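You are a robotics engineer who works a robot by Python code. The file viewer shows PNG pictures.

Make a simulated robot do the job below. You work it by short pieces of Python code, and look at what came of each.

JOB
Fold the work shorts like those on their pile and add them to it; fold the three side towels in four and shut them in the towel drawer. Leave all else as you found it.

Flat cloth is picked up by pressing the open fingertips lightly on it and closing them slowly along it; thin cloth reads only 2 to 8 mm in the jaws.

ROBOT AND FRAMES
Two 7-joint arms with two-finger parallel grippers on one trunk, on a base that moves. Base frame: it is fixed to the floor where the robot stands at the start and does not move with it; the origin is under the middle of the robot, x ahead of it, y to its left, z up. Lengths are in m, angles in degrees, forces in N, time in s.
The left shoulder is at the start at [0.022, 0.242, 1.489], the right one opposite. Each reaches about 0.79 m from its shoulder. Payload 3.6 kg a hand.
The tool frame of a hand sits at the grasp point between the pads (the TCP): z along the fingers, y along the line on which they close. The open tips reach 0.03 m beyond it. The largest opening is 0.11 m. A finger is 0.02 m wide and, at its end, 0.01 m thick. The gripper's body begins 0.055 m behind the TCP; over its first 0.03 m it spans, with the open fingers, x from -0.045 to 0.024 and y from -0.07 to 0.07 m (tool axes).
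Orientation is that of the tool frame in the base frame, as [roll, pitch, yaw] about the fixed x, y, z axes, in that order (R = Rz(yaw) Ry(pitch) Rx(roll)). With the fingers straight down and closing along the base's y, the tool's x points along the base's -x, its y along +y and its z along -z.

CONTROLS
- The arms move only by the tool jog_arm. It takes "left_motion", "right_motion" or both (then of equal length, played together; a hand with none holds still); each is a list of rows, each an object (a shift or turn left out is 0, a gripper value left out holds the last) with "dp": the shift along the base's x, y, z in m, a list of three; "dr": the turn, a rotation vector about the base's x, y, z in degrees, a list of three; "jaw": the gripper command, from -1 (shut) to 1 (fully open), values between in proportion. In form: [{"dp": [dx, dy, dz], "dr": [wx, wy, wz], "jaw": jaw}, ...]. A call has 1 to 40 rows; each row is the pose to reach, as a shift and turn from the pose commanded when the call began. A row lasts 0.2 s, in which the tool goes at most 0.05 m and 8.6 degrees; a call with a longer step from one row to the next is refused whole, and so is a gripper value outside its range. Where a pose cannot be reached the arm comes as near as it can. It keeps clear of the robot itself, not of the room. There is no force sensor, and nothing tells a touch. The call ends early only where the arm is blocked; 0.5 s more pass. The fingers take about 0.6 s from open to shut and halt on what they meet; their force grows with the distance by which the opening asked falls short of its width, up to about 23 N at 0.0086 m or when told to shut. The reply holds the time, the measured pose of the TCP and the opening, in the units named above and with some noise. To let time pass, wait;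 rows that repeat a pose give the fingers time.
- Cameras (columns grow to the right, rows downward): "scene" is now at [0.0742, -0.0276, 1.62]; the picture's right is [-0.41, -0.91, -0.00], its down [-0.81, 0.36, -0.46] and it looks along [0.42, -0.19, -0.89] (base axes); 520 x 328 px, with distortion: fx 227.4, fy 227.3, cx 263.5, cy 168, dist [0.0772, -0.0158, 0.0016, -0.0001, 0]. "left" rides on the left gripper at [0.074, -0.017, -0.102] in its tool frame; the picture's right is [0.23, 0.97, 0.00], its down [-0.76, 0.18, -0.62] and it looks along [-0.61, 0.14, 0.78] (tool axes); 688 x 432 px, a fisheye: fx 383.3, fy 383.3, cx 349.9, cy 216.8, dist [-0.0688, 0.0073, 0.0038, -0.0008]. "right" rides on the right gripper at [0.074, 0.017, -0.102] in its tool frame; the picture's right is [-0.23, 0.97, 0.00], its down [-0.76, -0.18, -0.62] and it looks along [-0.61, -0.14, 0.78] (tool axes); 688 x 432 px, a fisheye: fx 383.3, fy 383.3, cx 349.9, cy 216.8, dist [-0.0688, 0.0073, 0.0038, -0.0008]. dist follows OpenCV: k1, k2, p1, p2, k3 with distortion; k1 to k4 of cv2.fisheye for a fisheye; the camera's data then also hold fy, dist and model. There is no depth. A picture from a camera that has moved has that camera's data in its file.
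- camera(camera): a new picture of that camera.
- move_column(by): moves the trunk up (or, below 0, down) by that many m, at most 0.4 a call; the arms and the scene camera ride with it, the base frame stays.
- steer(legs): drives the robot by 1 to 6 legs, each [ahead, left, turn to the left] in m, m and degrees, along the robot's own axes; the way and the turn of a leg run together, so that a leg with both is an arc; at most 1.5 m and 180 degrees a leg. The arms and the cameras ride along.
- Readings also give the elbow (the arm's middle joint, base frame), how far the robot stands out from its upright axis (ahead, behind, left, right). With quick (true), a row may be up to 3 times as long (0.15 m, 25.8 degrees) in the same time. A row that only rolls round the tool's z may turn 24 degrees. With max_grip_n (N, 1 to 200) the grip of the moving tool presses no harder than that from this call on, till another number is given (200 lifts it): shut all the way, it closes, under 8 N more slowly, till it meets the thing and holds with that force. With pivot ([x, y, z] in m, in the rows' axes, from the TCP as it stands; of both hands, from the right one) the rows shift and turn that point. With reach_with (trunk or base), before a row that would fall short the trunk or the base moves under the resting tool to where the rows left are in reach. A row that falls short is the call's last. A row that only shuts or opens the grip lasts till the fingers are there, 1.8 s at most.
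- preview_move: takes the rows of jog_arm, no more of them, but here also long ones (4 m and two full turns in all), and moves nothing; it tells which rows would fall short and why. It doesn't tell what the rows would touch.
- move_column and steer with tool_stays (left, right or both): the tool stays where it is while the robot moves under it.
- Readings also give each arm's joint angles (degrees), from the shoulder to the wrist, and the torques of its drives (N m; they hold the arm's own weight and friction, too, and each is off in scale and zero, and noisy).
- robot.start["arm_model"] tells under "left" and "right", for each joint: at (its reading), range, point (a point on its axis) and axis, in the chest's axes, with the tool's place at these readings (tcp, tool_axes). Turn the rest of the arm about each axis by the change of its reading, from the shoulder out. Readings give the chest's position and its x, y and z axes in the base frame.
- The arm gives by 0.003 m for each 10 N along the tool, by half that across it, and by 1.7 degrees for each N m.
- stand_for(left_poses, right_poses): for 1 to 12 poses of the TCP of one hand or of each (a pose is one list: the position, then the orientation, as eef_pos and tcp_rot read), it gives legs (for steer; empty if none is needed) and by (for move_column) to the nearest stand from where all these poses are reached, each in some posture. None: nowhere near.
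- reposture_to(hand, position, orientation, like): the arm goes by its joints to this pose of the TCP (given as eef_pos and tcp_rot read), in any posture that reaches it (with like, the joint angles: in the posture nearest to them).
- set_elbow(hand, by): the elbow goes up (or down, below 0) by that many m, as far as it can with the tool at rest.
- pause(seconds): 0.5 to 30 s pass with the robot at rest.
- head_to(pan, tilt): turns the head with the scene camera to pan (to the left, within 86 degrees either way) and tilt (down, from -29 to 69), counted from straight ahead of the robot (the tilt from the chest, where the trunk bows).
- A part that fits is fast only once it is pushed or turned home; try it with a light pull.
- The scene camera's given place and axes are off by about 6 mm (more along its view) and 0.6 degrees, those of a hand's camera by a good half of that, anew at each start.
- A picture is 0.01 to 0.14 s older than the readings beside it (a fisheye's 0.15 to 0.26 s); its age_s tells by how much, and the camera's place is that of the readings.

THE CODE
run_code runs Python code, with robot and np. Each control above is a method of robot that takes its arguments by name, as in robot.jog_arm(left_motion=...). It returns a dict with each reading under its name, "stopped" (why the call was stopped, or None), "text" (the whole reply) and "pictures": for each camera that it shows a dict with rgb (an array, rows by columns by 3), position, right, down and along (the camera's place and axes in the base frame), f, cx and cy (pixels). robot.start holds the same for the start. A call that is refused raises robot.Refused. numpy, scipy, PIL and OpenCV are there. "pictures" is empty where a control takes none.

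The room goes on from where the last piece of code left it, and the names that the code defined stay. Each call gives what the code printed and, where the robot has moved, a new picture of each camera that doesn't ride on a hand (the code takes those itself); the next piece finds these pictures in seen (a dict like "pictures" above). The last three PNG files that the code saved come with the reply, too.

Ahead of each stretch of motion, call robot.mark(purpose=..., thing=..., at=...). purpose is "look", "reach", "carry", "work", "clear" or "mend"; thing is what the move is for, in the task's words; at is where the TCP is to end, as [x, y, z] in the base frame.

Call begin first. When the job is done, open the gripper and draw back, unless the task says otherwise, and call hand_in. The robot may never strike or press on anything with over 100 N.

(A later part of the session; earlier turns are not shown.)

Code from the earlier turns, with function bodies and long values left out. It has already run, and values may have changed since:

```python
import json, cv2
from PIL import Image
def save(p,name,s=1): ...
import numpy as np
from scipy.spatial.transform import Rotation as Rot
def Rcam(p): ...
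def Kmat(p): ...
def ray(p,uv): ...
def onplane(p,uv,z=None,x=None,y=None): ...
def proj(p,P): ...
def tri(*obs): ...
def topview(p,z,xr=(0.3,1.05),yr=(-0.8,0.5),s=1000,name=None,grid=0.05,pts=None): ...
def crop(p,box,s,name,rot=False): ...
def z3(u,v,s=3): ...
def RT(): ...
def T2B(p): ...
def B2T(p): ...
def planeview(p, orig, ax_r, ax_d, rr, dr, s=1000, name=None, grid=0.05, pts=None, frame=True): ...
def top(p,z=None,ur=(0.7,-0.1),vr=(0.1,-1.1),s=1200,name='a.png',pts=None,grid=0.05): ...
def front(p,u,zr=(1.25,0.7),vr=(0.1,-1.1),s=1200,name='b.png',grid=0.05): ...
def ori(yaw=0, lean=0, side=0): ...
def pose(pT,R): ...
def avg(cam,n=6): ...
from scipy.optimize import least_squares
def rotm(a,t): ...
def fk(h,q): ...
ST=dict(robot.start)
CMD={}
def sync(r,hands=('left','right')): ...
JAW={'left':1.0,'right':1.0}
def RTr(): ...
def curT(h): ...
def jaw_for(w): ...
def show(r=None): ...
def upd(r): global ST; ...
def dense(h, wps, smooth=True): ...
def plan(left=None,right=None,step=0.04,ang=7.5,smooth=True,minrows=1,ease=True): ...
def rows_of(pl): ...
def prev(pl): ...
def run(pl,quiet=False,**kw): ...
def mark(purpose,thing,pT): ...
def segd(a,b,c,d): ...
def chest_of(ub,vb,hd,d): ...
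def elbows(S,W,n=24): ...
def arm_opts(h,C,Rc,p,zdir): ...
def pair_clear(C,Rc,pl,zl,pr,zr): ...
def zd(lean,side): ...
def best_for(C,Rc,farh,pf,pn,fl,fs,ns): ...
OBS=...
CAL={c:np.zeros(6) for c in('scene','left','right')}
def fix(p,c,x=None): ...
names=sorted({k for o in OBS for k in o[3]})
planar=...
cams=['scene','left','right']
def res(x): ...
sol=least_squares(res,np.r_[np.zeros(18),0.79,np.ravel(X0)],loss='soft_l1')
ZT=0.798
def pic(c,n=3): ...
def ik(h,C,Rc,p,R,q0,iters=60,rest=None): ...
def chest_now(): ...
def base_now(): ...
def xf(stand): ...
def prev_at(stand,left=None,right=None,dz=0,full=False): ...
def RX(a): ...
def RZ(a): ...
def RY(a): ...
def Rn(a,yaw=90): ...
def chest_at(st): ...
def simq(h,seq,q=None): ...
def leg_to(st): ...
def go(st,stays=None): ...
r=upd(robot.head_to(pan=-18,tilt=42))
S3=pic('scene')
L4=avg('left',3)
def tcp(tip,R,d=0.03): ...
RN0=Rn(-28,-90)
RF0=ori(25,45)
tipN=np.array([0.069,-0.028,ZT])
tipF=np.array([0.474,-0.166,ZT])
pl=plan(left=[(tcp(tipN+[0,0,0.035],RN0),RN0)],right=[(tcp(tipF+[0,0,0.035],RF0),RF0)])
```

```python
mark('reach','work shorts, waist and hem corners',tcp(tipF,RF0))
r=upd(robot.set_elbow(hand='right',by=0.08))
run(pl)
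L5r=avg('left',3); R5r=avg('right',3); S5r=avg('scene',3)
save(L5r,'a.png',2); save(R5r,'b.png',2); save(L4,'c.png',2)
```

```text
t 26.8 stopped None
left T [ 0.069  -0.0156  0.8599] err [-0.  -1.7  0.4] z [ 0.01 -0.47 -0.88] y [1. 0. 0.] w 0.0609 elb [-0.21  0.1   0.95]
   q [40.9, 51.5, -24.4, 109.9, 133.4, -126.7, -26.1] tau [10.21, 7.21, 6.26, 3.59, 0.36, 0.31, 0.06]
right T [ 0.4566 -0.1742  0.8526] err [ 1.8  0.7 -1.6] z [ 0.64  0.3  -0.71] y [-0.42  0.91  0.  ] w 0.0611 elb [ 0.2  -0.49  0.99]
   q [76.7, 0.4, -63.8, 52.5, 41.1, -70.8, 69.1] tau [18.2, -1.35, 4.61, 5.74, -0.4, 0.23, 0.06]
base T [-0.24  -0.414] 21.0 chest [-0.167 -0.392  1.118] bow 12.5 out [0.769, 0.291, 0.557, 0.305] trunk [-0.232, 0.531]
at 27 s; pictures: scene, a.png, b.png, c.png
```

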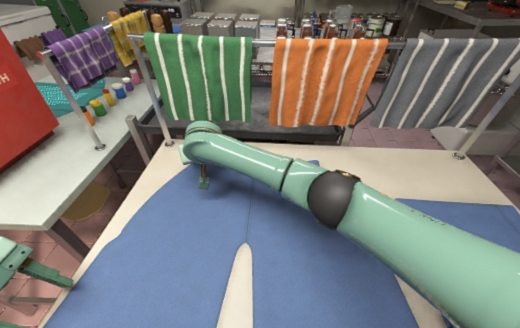

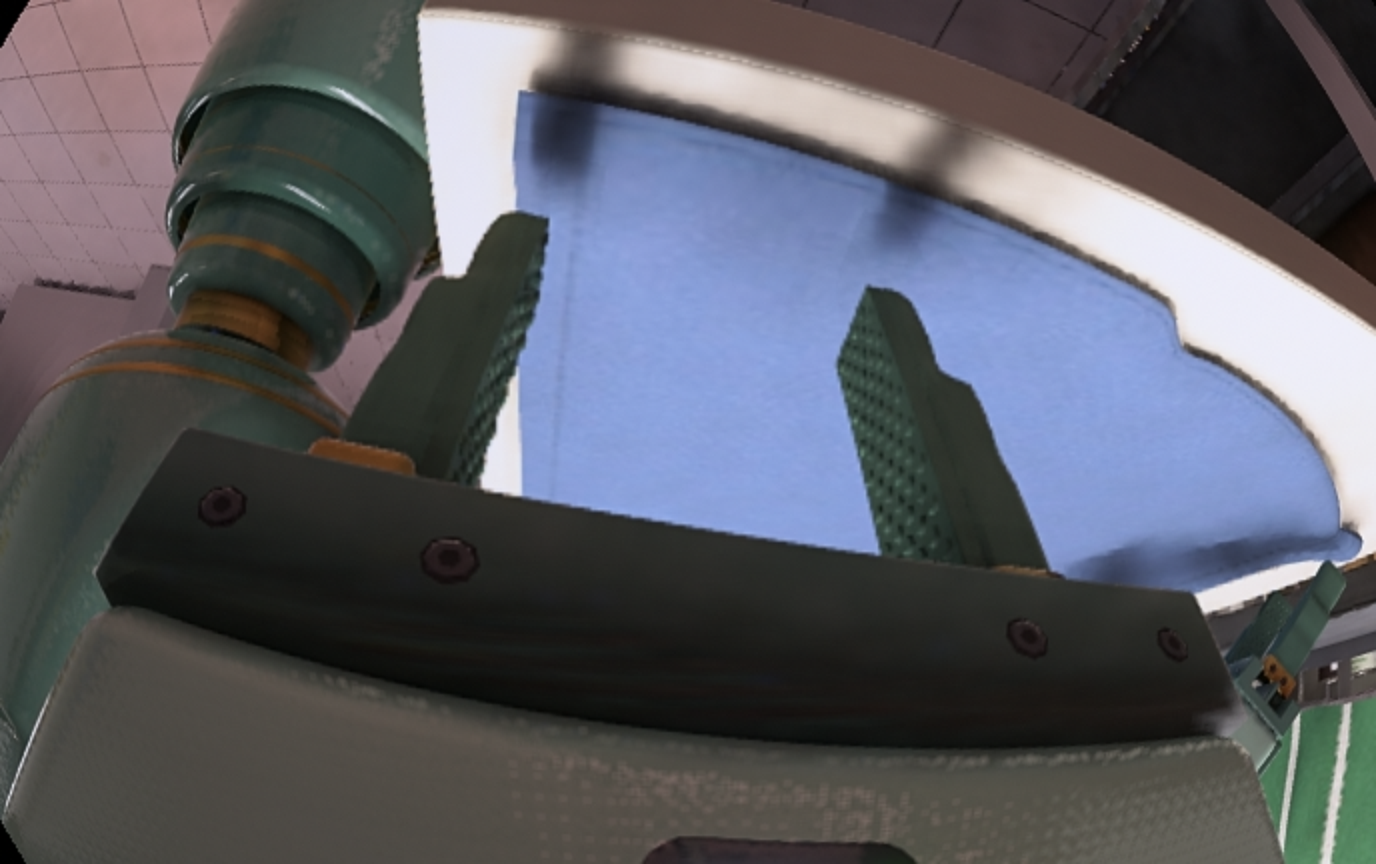

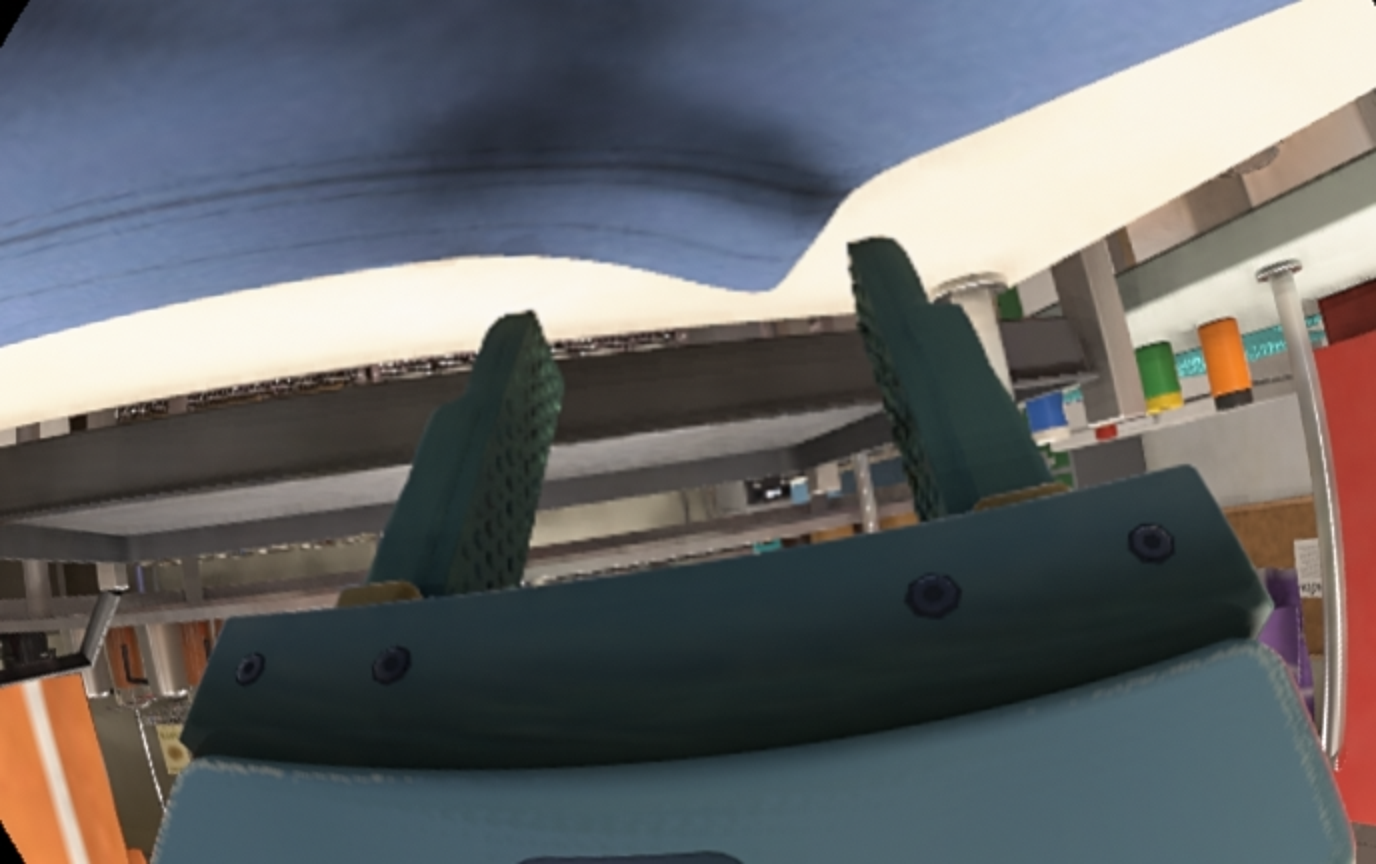

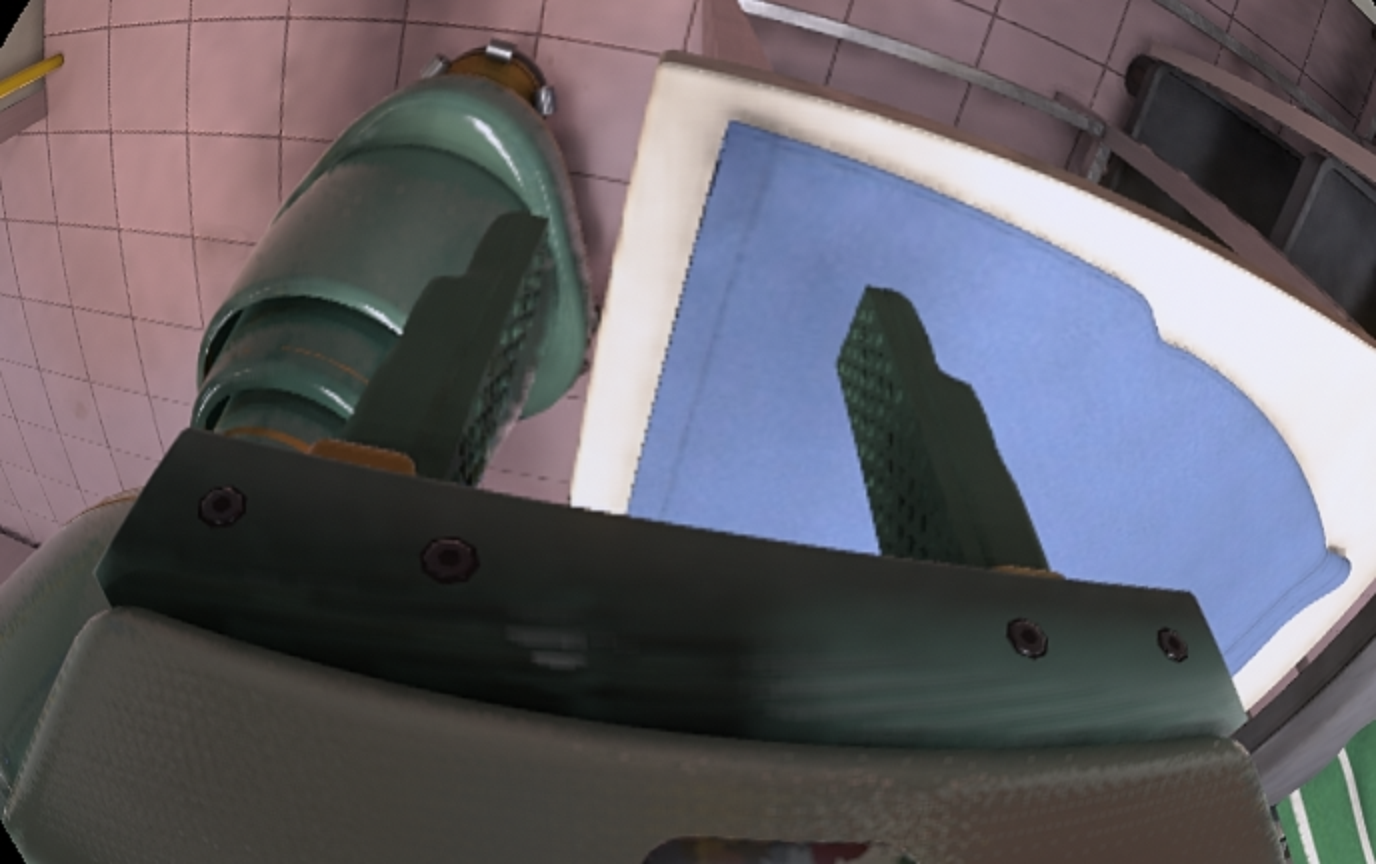

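```python
OBS+=[(L4,'left',2,dict(FL=(657,68),hLo=(729,121))),(L5r,'left',2,dict(FL=(419,11),hLo=(519,90))),(R5r,'right',2,dict(wL=(772,292))),
      (S5r,'scene',3,dict(pL=(508,431),pR=(1376,468),cr=(737,728),rL=(394,113)))]
planar.update(wL=0.006,wR=0.006)
x0=sol.x.copy(); sol=least_squares(res,x0,loss='soft_l1'); cov=np.linalg.inv(sol.jac.T@sol.jac)
print('z',sol.x[18],np.sqrt(cov[18,18]),'rms',np.sqrt(np.mean(sol.fun**2)))
for i,c in enumerate(cams): CAL[c]=sol.x[6*i:6*i+6]; print(c,(CAL[c][:3]*1000).round(1),np.degrees(CAL[c][3:]).round(2))
PT=dict(zip(names,sol.x[19:].reshape(-1,3)))
for k in names: print(k,B2T(PT[k]).round(4))
print(B2T(tri((fix(L4,'left'),z3(657,68,2)),(fix(L5r,'left'),z3(419,11,2)))[0]),B2T(tri((fix(L4,'left'),z3(729,121,2)),(fix(L5r,'left'),z3(519,90,2)))[0]))
# finger outline check
def toolpts(h,P):
    R=Rot.from_euler('xyz',ST[h+'_tcp_rot'],degrees=True); return R.apply(P)+np.array(ST[h+'_eef_pos'])
for h,p,nm in(('left',L5r,'a.png'),('right',R5r,'b.png')):
    w=ST[h+'_grip_width']/2
    P=[[x,s*(w+t),z] for s in(-1,1) for x in(-0.01,0.01) for t in(0,0.01) for z in(0.03,0.0)]
    im=cv2.resize(p['rgb'],None,fx=2,fy=2,interpolation=cv2.INTER_CUBIC)
    for q in proj(fix(p,h),toolpts(h,P)): cv2.circle(im,(int(q[0]*2+.5),int(q[1]*2+.5)),3,(255,0,0),-1)
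    Image.fromarray(im[150:620,300:1100]).save(nm)
```

```text
z 0.7996447478920552 0.0019190938076282203 rms 1.099256057579313
scene [ 3.9  0.3 -2.8] [-0.52  0.13 -0.59]
left [0.4 2.  4.6] [-0.15  0.02 -0.04]
right [ 0.1 -2.3 -1.8] [-0.24 -0.09  0.52]
BR [ 0.5884 -1.0041  0.7996]
FL [2.000e-04 1.100e-03 7.951e-01]
FR [-0.0016 -0.99    0.7997]
J [ 0.4442 -0.328   0.8022]
cr [ 0.2125 -0.3285  0.8017]
h1 [-0.0301 -0.5594  0.7232]
h2 [-0.0277 -0.6909  0.7168]
hLi [ 0.0227 -0.2921  0.8013]
hLo [ 0.0247 -0.0103  0.8033]
hRi [ 0.0235 -0.3606  0.8017]
hRo [ 0.0244 -0.6432  0.802 ]
pL [ 0.5586 -0.0278  0.8043]
pR [ 0.5578 -0.9626  0.8046]
rL [ 0.5605 -0.0298  1.1221]
wL [ 0.506  -0.1347  0.8135]
wR [ 0.5063 -0.5232  0.8055]
[-2.13989632e-04 -6.48724710e-05  7.93300000e-01] [ 0.02481702 -0.00972037  0.8043    ]
at 27 s; pictures: a.png, b.png
```

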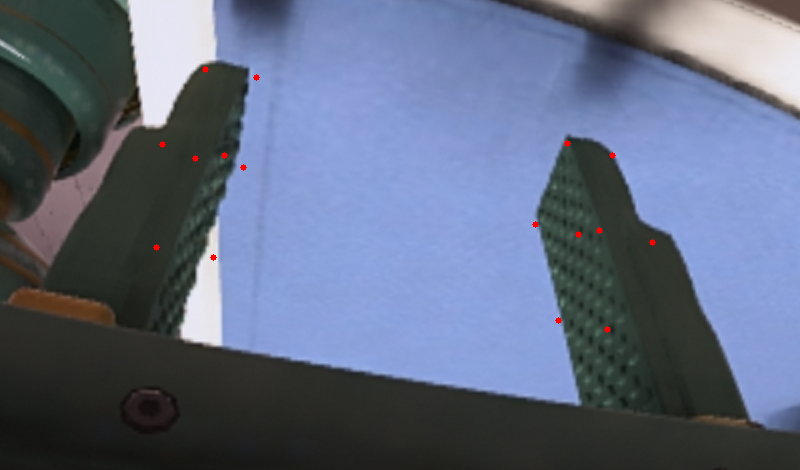

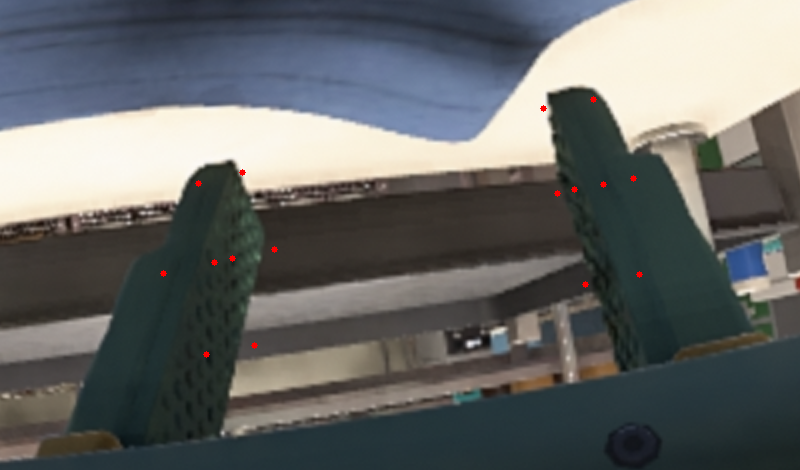

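```python
ZT=0.795
def force(h,r,tau0):
    C,Rc=chest_now(); t,Rt,pts,ax=fk(h,r[h+'_joint angles']); tip=t+Rt[:,2]*0.03
    J=np.cross(ax,tip-pts); dt=np.array(r[h+'_joint torques'])-tau0
    return -(Rc@np.linalg.lstsq(J,dt,rcond=None)[0])
def lowest(p,R,w=0.0):
    M=R.as_matrix(); return p[2]+0.03*M[2,2]-0.01*abs(M[2,0])-(w/2+0.008)*abs(M[2,1])
def at_height(tip,R,z):
    p=tcp(tip,R); p[2]+=z-lowest(p,R); return p
def measlow(h,r): return lowest(B2T(r[h+'_eef_pos']),RTr().inv()*Rot.from_euler('xyz',r[h+'_tcp_rot'],degrees=True))
tipN=np.array([0.067,-0.030,ZT]); tipF=np.array([0.470,-0.168,ZT])
TG={'left':(tipN,RN0),'right':(tipF,RF0)}
r=run(plan(**{h:[(at_height(*TG[h],0.806),TG[h][1])] for h in TG},step=0.012),quiet=True)
tau0={h:np.array(r[h+'_joint torques']) for h in TG}
for h in TG: print(h,0.806,round(measlow(h,r),4))
act=list(TG)
for z in (0.802,0.799,0.796):
    r=run(plan(**{h:[(at_height(*TG[h],z),TG[h][1])] for h in act}),quiet=True)
    for h in list(act):
        F=force(h,r,tau0[h]); print(h,z,round(measlow(h,r),4),F.round(1))
        if abs(F[2])>5: act.remove(h)
    if not act: break
show()
save(avg('left',2),'a.png',1.5); save(avg('right',2),'b.png',1.5)
```

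```text
left 0.806 0.8081
right 0.806 0.8056
left 0.802 0.8037 [ 0.1  0.4 -0.2]
right 0.802 0.8017 [-0.3 -0.3  3.4]
left 0.799 0.8009 [-1.4  1.5  5.3]
right 0.799 0.8014 [-5.8 -5.1  9.4]
t 29.2 stopped None
left T [ 0.0669 -0.0181  0.8321] err [-0.1 -2.2  1.9] z [ 0.01 -0.47 -0.88] y [1. 0. 0.] w 0.0608 elb [-0.21  0.09  0.93]
   q [36.3, 48.6, -22.0, 108.7, 128.8, -126.6, -28.9] tau [8.08, 6.18, 4.91, 3.21, -0.02, 0.05, -0.05]
right T [ 0.452  -0.1774  0.8297] err [ 1.2 -0.4  2.4] z [ 0.64  0.29 -0.71] y [-0.42  0.91 -0.  ] w 0.0606 elb [ 0.19 -0.48  0.98]
   q [74.7, 0.3, -64.7, 51.9, 38.5, -68.3, 69.8] tau [14.19, -1.8, 3.22, 3.35, 0.11, 0.21, 0.11]
base T [-0.24  -0.414] 21.0 chest [-0.167 -0.392  1.118] bow 12.4 out [0.764, 0.291, 0.547, 0.305] trunk [-0.232, 0.531]
at 29 s; pictures: scene, a.png, b.png
```

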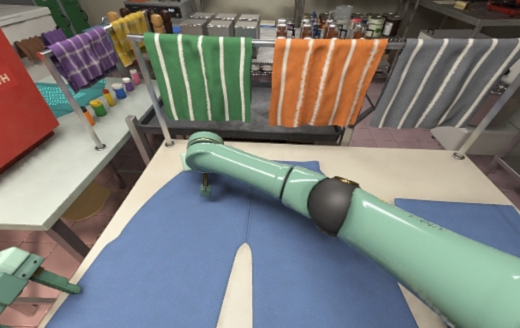

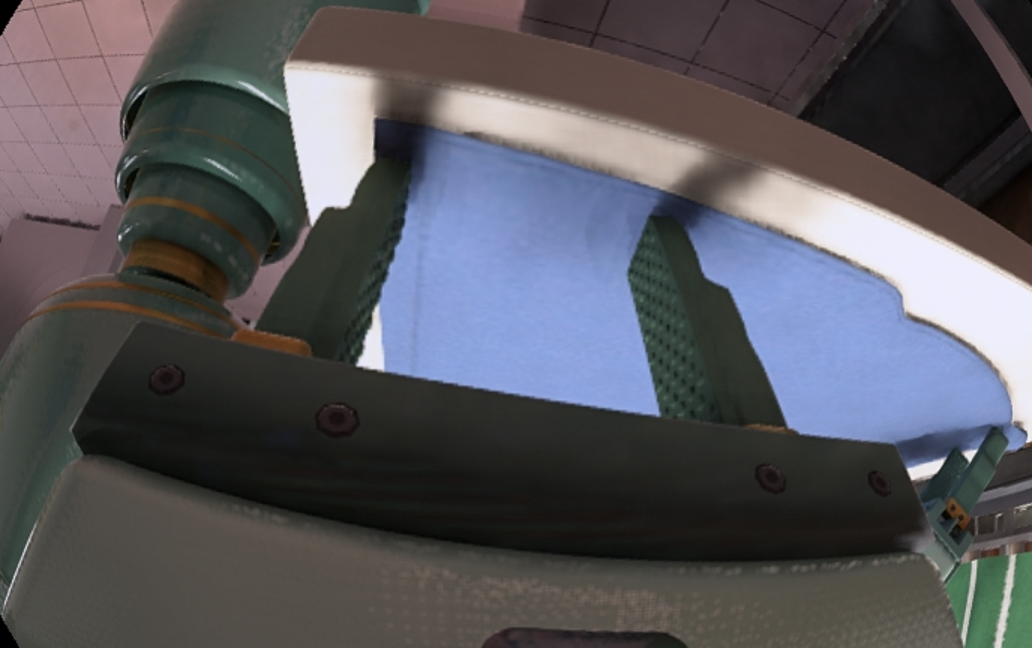

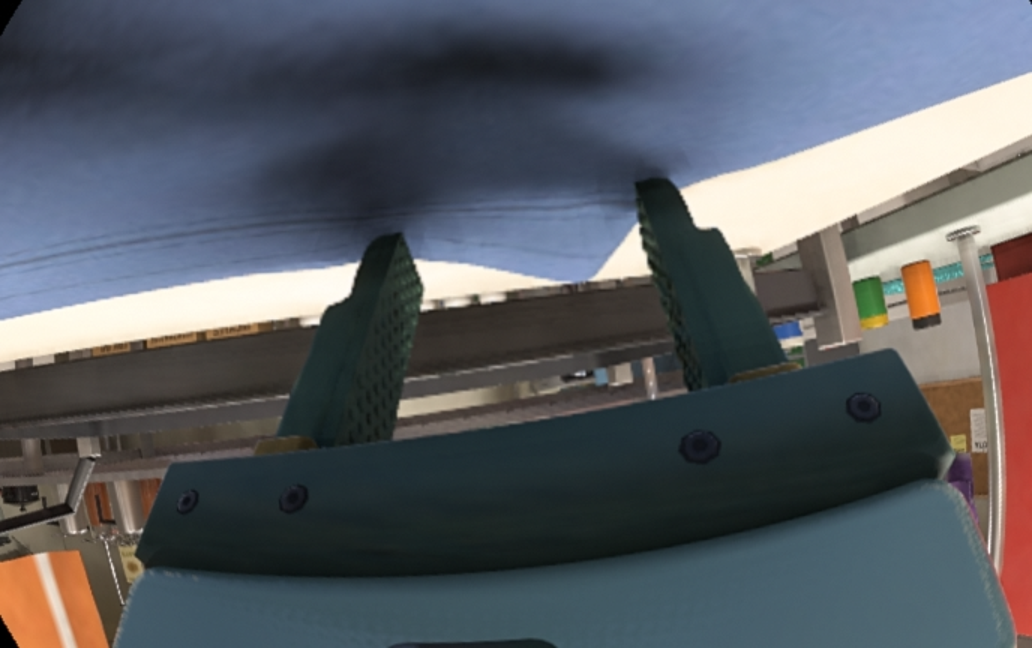

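```python
def close_plan(shifts,n=10,dz=None):
    pl={}
    for h,sh in shifts.items():
        p,R=curT(h); j0=JAW[h]; l=[]
        for i in range(1,n+1):
            f=i/n; l.append((p+np.array(sh)*f,R,float(j0+(-1-j0)*f)))
        pl[h]=l
    return pl
mark('work','work shorts, pinch the left corners',curT('left')[0])
yF=RF0.as_matrix()[:,1]
r=run(close_plan({'left':[0.025,0,0],'right':-yF*0.024+[0,0,0.001]}))
for h in TG: print(force(h,r,tau0[h]).round(1))
save(avg('left',2),'a.png',1.5); save(avg('right',2),'b.png',1.5); save(avg('scene',2),'c.png',2.5)
```

```text
t 31.6 stopped None
left T [ 0.0915 -0.0174  0.8347] err [-0.5 -1.4  4.5] z [-0.01 -0.47 -0.88] y [ 1. -0. -0.] w 0.0038 elb [-0.19  0.09  0.93]
   q [41.8, 45.5, -25.7, 103.5, 128.6, -128.2, -28.5] tau [10.15, 5.75, 4.92, 3.17, -0.07, -0.05, 0.06]
right T [ 0.4608 -0.1962  0.8315] err [-0.1  2.5  3.2] z [ 0.64  0.3  -0.7 ] y [-0.42  0.91  0.  ] w 0.0068 elb [ 0.2  -0.51  0.98]
   q [74.7, 4.6, -65.9, 55.9, 41.0, -68.1, 69.3] tau [14.78, 0.93, 3.72, 1.36, -0.17, -0.41, -0.03]
base T [-0.24  -0.414] 21.0 chest [-0.167 -0.391  1.118] bow 12.4 out [0.763, 0.291, 0.534, 0.317] trunk [-0.232, 0.531]
[-5.3  1.2  4.4]
[-11.1  -4.   10.6]
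at 32 s; pictures: scene, a.png, b.png, c.png
```

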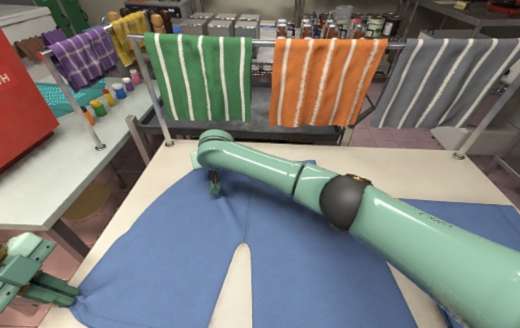

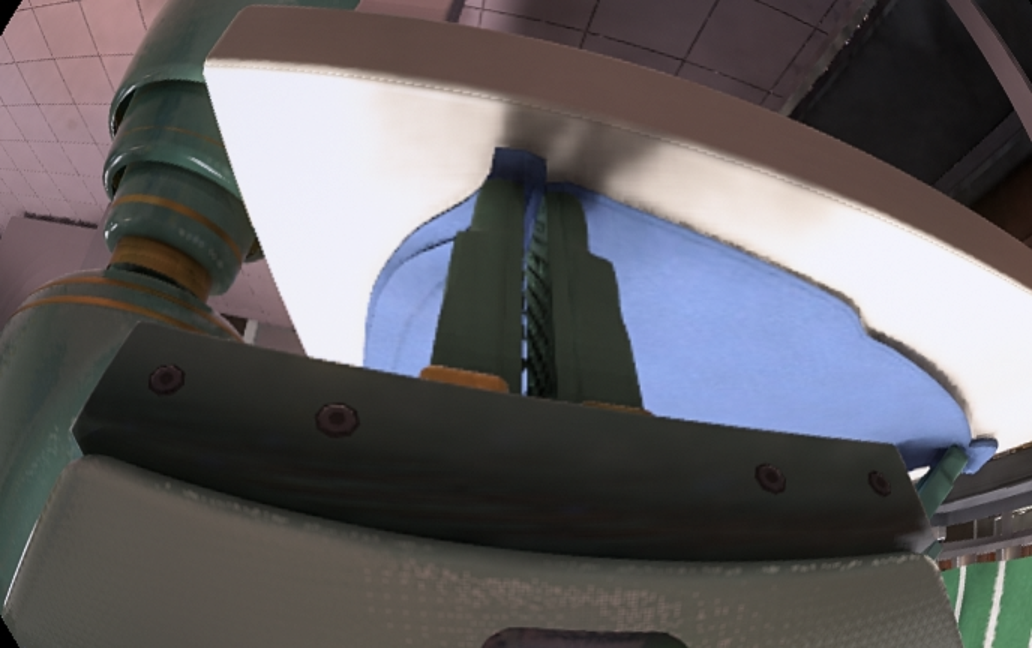

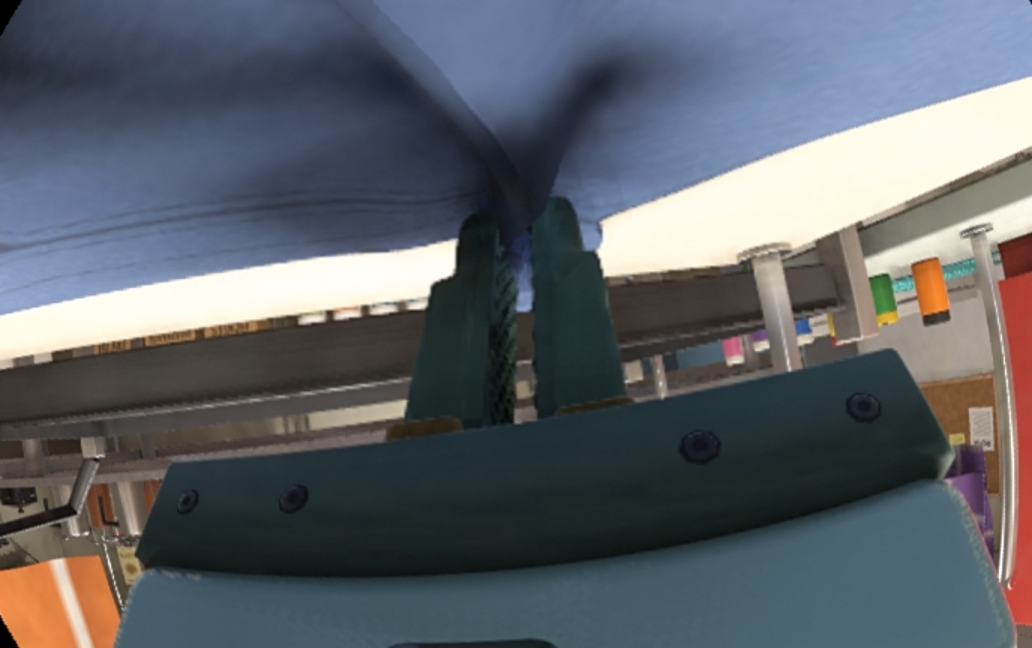

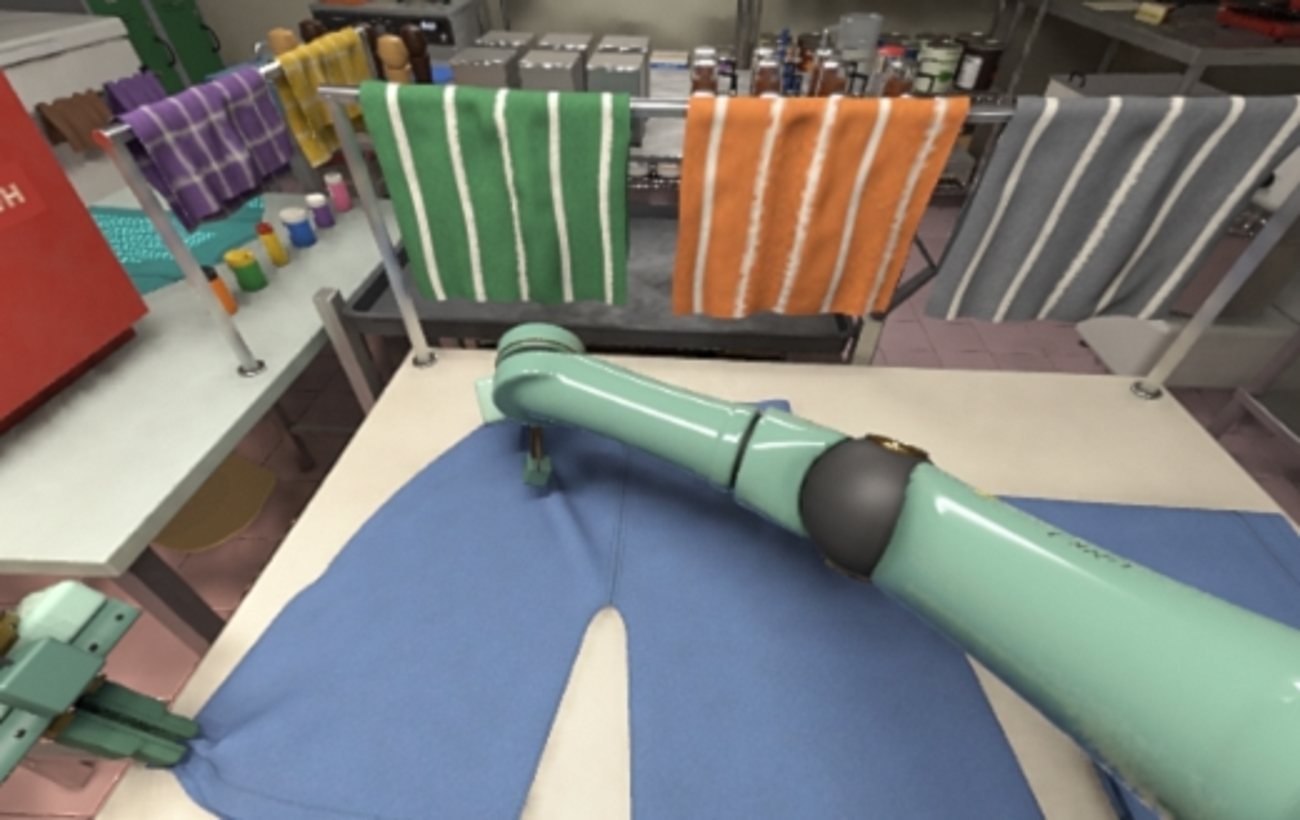

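```python
VC=-0.327
def tipof(h):
    p,R=curT(h); return p+R.as_matrix()[:,2]*0.03
tN=tipof('left'); tF=tipof('right'); print(tN,tF)
def arc(t0,th,k,zend=0.02,vc=VC):
    r=t0[1]-vc; a=np.radians(th)
    return np.array([t0[0],vc+r*np.cos(a),t0[2]+0.004+k*abs(r)*np.sin(a)+zend*th/180])
def wN(th,aend=15): R=RX(-28+(aend+28)*th/180)*ori(-90,0); return (tcp(arc(tN,th,0.68,0.025),R),R)
def wF(th,aend=45): R=RX(aend*th/180)*RF0; return (tcp(arc(tF,th,0.8,0.025),R),R)
ths=[15,35,55,75,95,105]
for t in ths+[140,180]: print(t,wN(t)[0].round(3),wF(t)[0].round(3))
b=tuple(base_now())
print(prev_at(b,[wN(t) for t in ths],[wF(t) for t in ths]))
for st in [(-0.24,-0.68,21),(-0.23,-0.72,21),(-0.24,-0.65,15)]:
  for ae in (15,30):
    f=xf(st); fi=lambda w:w
    # path: first half here, then the base shift (tool stays), then the second half
    L=[wN(t,ae) for t in(35,70,100)]+[f(*wN(t,ae)) for t in(100,120,140,160,180)]
    Rr=[wF(t) for t in(35,70,100)]+[f(*wF(t)) for t in(100,120,140,160,180)]
    print(st,ae,prev_at(b,L,Rr))
```

```text
[ 0.092      -0.03        0.80369472] [ 0.48014284 -0.18975139  0.80707107]
15 [ 0.092 -0.028  0.889] [ 0.461 -0.205  0.862]
35 [ 0.092 -0.074  0.957] [ 0.461 -0.227  0.899]
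55 [ 0.092 -0.149  1.01 ] [ 0.461 -0.262  0.927]
75 [ 0.092 -0.245  1.043] [ 0.461 -0.307  0.945]
95 [ 0.092 -0.35   1.052] [ 0.461 -0.356  0.949]
105 [ 0.092 -0.402  1.047] [ 0.461 -0.38   0.947]
140 [ 0.092 -0.557  0.987] [ 0.461 -0.452  0.913]
180 [ 0.092 -0.632  0.862] [ 0.461 -0.486  0.845]
every row is in reach
(-0.24, -0.68, 21) 15 every row is in reach
(-0.24, -0.68, 21) 30 every row is in reach
(-0.23, -0.72, 21) 15 every row is in reach
(-0.23, -0.72, 21) 30 every row is in reach
(-0.24, -0.65, 15) 15 every row is in reach
(-0.24, -0.65, 15) 30 every row is in reach
at 32 s; pictures: scene
```

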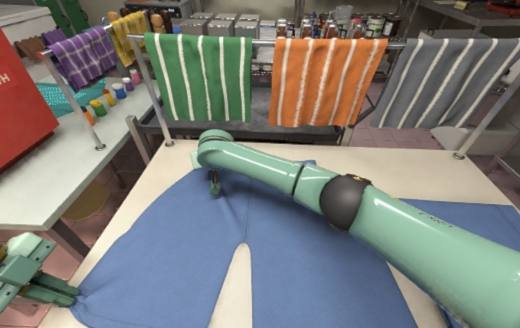

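```python
AE=28
mark('work','work shorts, fold leg onto leg',wN(180,AE)[0])
r=run(plan(left=[wN(t,AE) for t in(12,25,40)],right=[wF(t) for t in(12,25,40)],step=0.025))
save(avg('left',2),'a.png',1.5); save(avg('right',2),'b.png',1.5); save(avg('scene',2),'c.png',2.5)
```

```text
t 33.6 stopped None
left T [ 0.0908 -0.0917  0.9735] err [-1.2 -0.3  1.5] z [ 0.   -0.27 -0.96] y [ 1. -0.  0.] w 0.0038 elb [-0.11  0.12  1.03]
   q [76.3, 47.5, -49.0, 120.1, 145.1, -133.3, 7.3] tau [11.82, 2.63, 6.78, 1.62, 0.14, 0.25, 0.05]
right T [ 0.4619 -0.2335  0.9051] err [ 1.   0.9 -1.4] z [ 0.64  0.41 -0.65] y [-0.42  0.89  0.16] w 0.0061 elb [ 0.22 -0.57  0.98]
   q [73.7, 16.0, -58.4, 76.1, 47.1, -74.4, 73.1] tau [18.57, -0.57, 6.35, 4.8, -0.59, 0.26, 0.06]
base T [-0.24  -0.414] 21.0 chest [-0.167 -0.392  1.118] bow 12.5 out [0.752, 0.291, 0.532, 0.381] trunk [-0.232, 0.531]
at 34 s; pictures: scene, a.png, b.png, c.png
```

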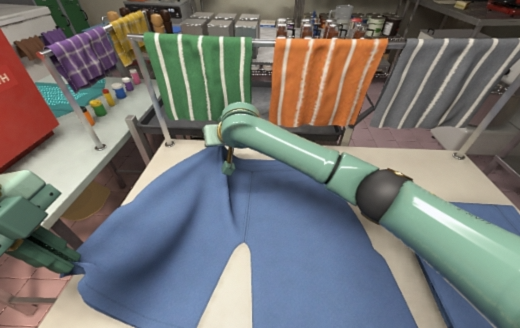

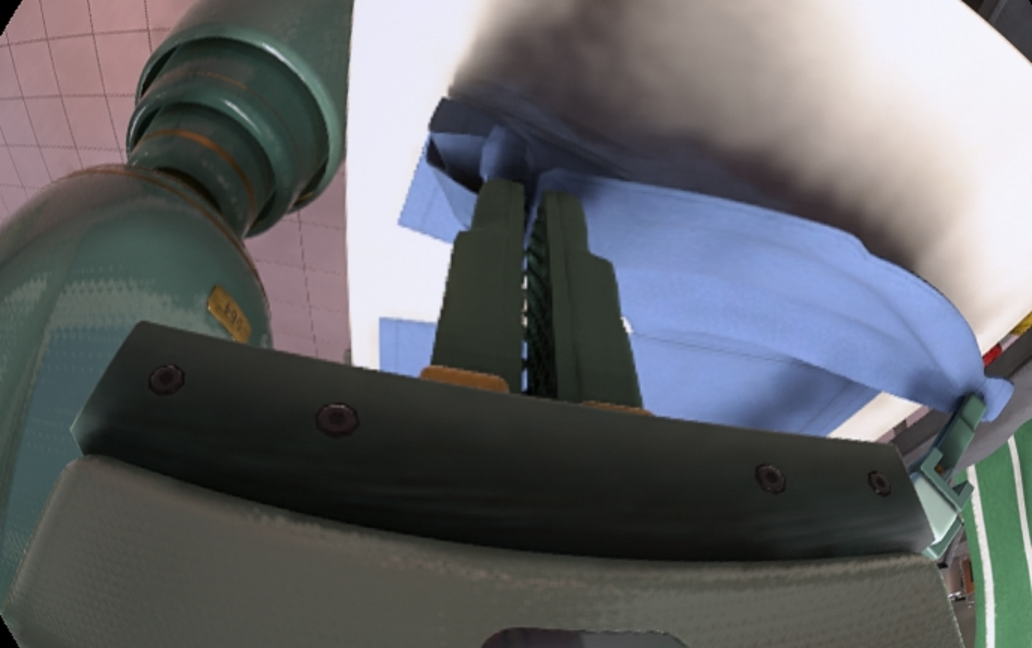

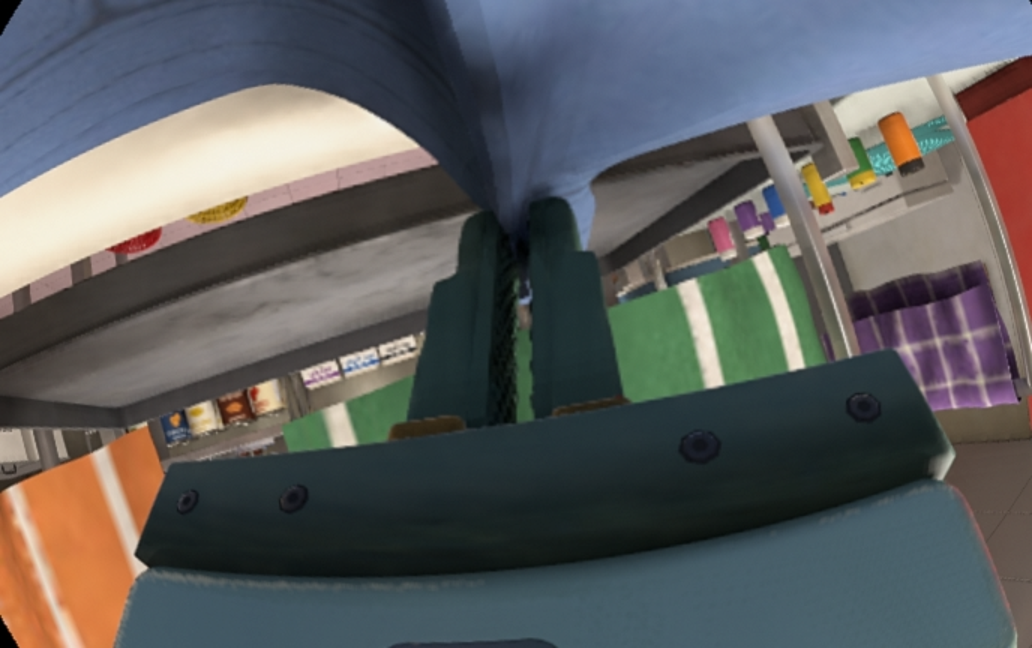

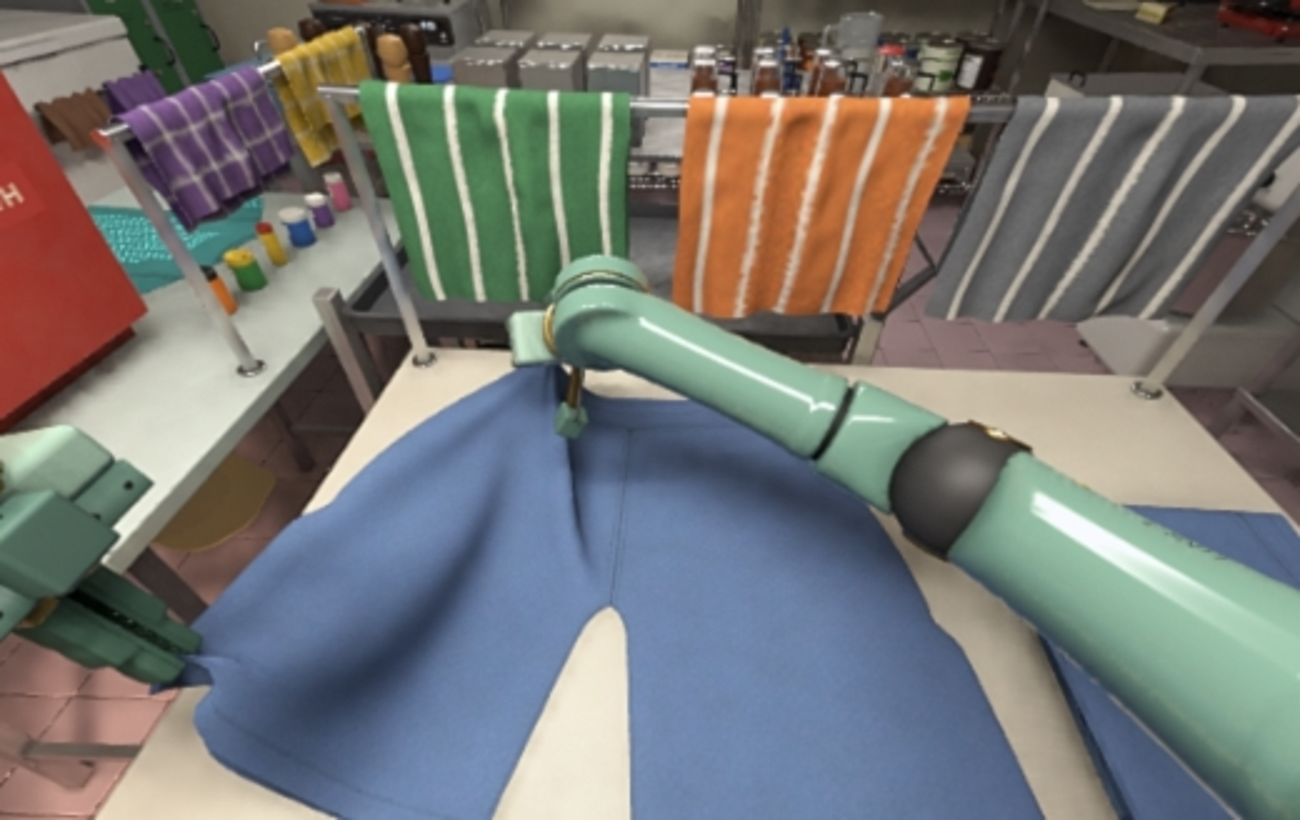

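```python
r=run(plan(left=[wN(t,AE) for t in(55,70,85,100)],right=[wF(t) for t in(55,70,85,100)],step=0.03))
save(avg('scene',2),'a.png',2.5)
keep=dict(CMD)
r=go((-0.24,-0.67,19),'both')
save(avg('left',2),'b.png',1.5); save(avg('scene',2),'c.png',2.5)
```

```text
t 36.9 stopped None
left T [ 0.0913 -0.3801  1.0524] err [-0.7  0.1  2. ] z [-0.    0.05 -1.  ] y [1. 0. 0.] w 0.0034 elb [ 0.06 -0.11  1.19]
   q [115.2, -5.9, -76.0, 102.5, 151.3, -128.3, 46.3] tau [11.97, 1.47, 7.14, -1.02, 0.13, -0.08, 0.07]
right T [ 0.4625 -0.3681  0.9483] err [ 1.6 -0.2 -0.2] z [ 0.64  0.57 -0.52] y [-0.42  0.82  0.38] w 0.0058 elb [ 0.2  -0.72  0.98]
   q [63.9, 42.0, -48.0, 100.2, 55.7, -62.0, 71.6] tau [15.7, 2.21, 7.53, 3.83, -0.41, 0.45, 0.12]
base T [-0.24  -0.413] 21.0 chest [-0.166 -0.392  1.118] bow 12.5 out [0.705, 0.291, 0.3, 0.513] trunk [-0.232, 0.531]
leg [-0.088 -0.241 -2.   ] stopped None
t 43.4 stopped None
left T [ 0.0931 -0.3828  1.0518] err [0. 0. 0.] z [-0.    0.05 -1.  ] y [ 1.  0. -0.] w 0.0034 elb [-0.05 -0.16  1.15]
   q [108.1, 41.8, -71.0, 121.5, 159.8, -141.5, 28.5] tau [12.83, -0.07, 6.49, -0.54, 0.1, 0.01, 0.09]
right T [ 0.4645 -0.367   0.9477] err [0. 0. 0.] z [ 0.64  0.57 -0.52] y [-0.42  0.82  0.38] w 0.0058 elb [ 0.18 -0.72  1.02]
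   q [81.6, -7.2, -56.1, 45.2, 37.8, -51.5, 69.5] tau [19.65, -1.88, 3.95, 6.27, -0.38, 0.55, 0.08]
base T [-0.235 -0.681] 19.3 chest [-0.166 -0.654  1.119] bow 12.4 out [0.797, 0.327, 0.499, 0.301] trunk [-0.233, 0.53]
at 44 s; pictures: scene, a.png, b.png, c.png
```

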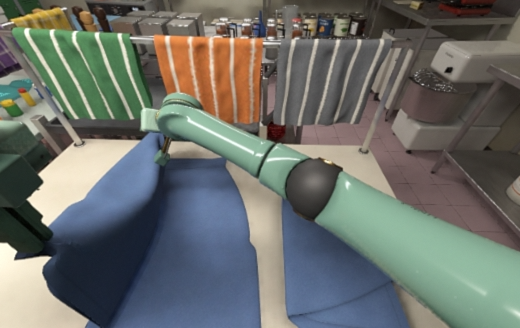

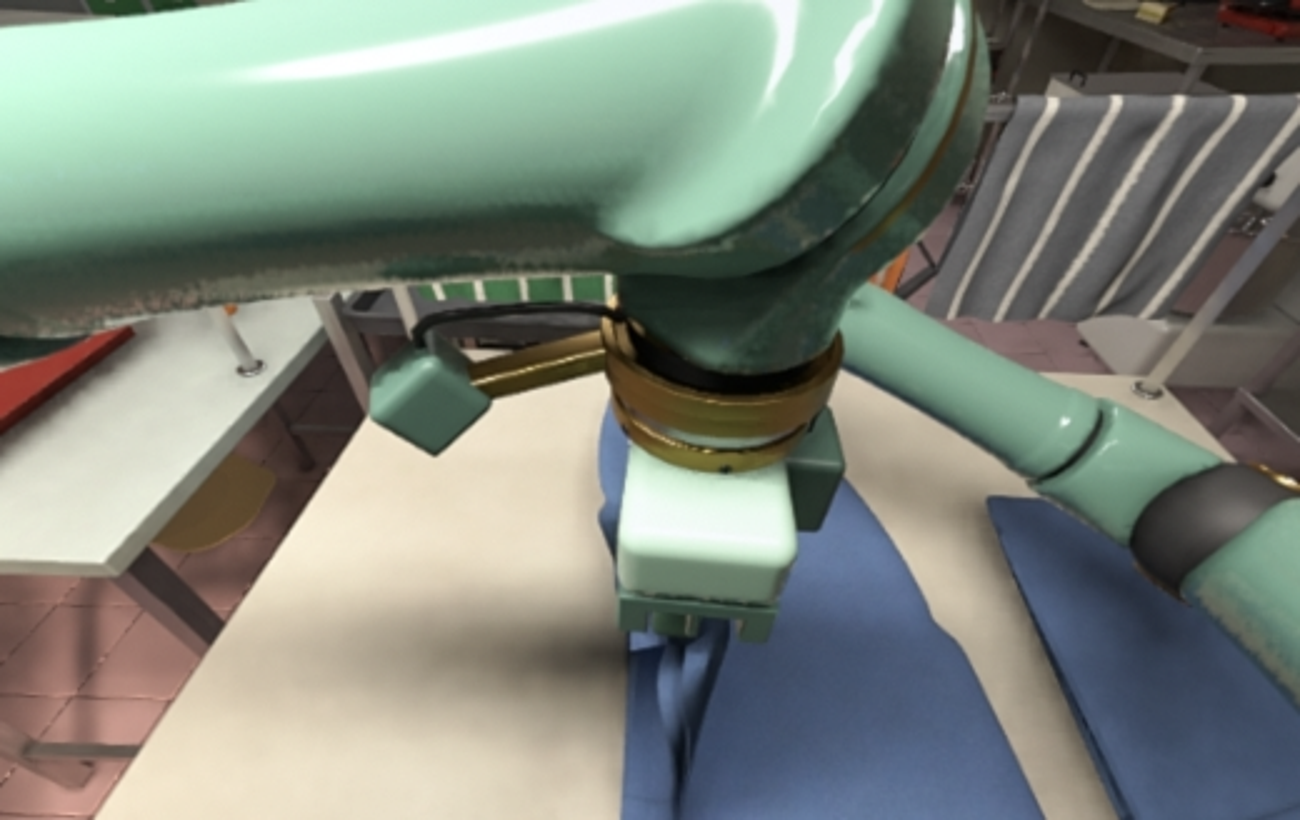

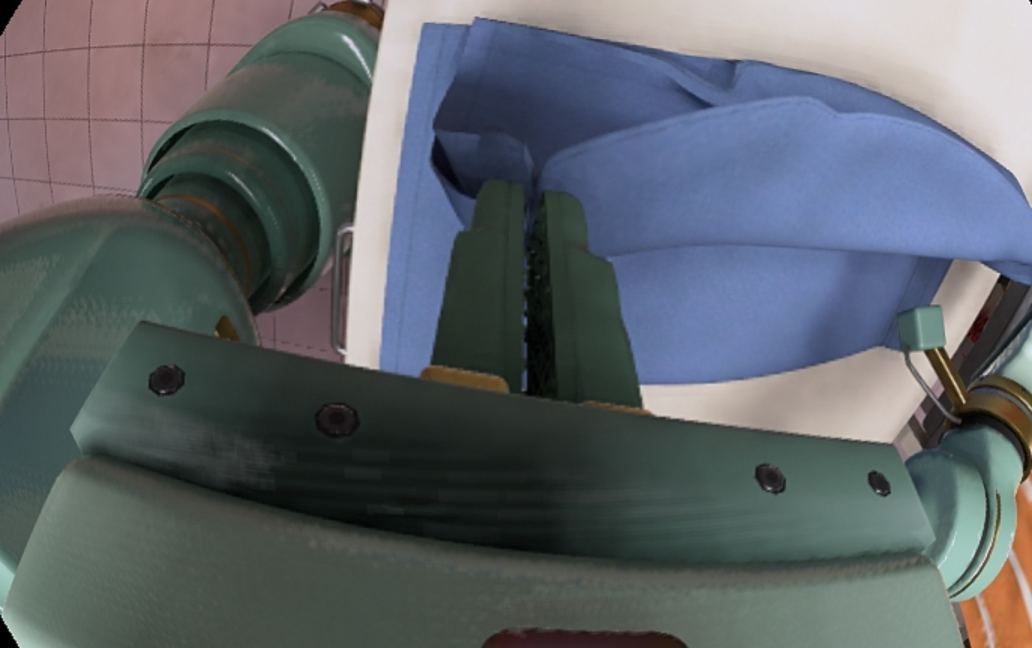

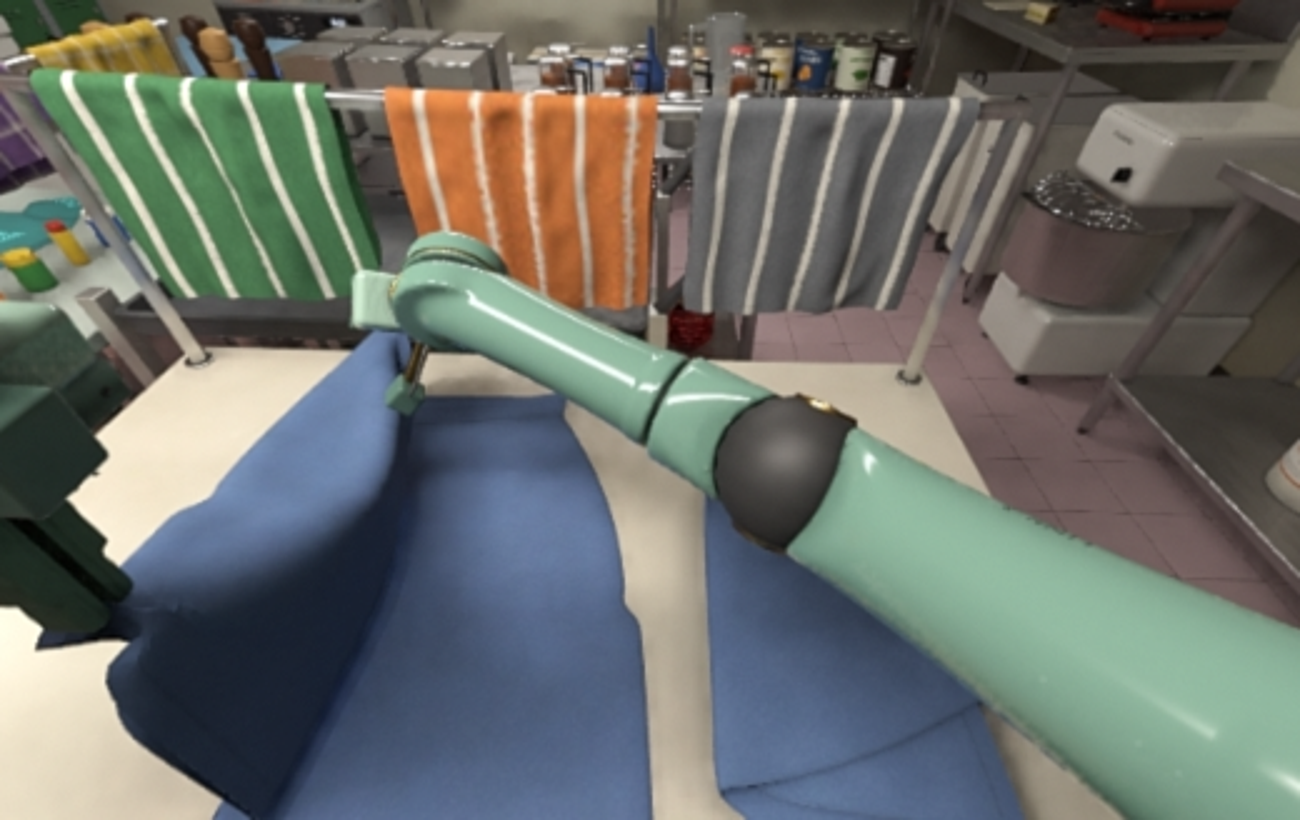

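```python
def wN2(th): 
    a=np.interp(th,[100,180],[3,38]); R=RX(a)*ori(-90,0); return (tcp(arc(tN,th,0.68,0.03),R),R)
def wF2(th):
    a=np.interp(th,[100,180],[25,52]); R=RX(a)*RF0; return (tcp(arc(tF,th,0.8,0.035),R),R)
T_=(115,130,145,160,172,180)
pl=plan(left=[wN2(t) for t in T_],right=[wF2(t) for t in T_],step=0.025)
p,R=wF2(180); M=R.as_matrix()
print('far body low',min((p+M@np.array([x,y,z]))[2] for x in(-0.045,0.024) for y in(-0.07,0.07) for z in(-0.055,-0.085)),'cam',(p+M@[0.085,0.017,-0.105]).round(3))
if prev(pl):
    r=run(pl)
    S6=pic('scene'); save(avg('left',2),'a.png',1.5); save(avg('right',2),'b.png',1.5); save(S6,'c.png',2.5)
```

```text
far body low 0.796966098208849 cam [ 0.332 -0.523  0.828]
rows 15 | every row is in reach
t 47.4 stopped None
left T [ 0.0905 -0.6403  0.8617] err [-1.5  2.2  0.4] z [ 0.01  0.61 -0.79] y [ 1.   -0.    0.01] w 0.0038 elb [ 0.07 -0.47  1.07]
   q [92.9, -23.5, -103.1, 87.2, 158.1, -164.1, 78.3] tau [10.32, -1.94, 7.02, 1.65, 0.17, 0.12, 0.01]
right T [ 0.4595 -0.4893  0.8523] err [-1.4 -2.8  0.2] z [ 0.64  0.75 -0.2 ] y [-0.42  0.55  0.72] w 0.004 elb [ 0.15 -0.85  0.9 ]
   q [54.2, 14.2, -47.4, 69.7, 21.4, -17.4, 72.5] tau [16.61, -0.85, 4.73, 7.78, -0.03, 0.66, 0.11]
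base T [-0.235 -0.681] 19.3 chest [-0.166 -0.654  1.118] bow 12.4 out [0.755, 0.327, 0.312, 0.376] trunk [-0.233, 0.53]
at 47 s; pictures: scene, a.png, b.png, c.png
```

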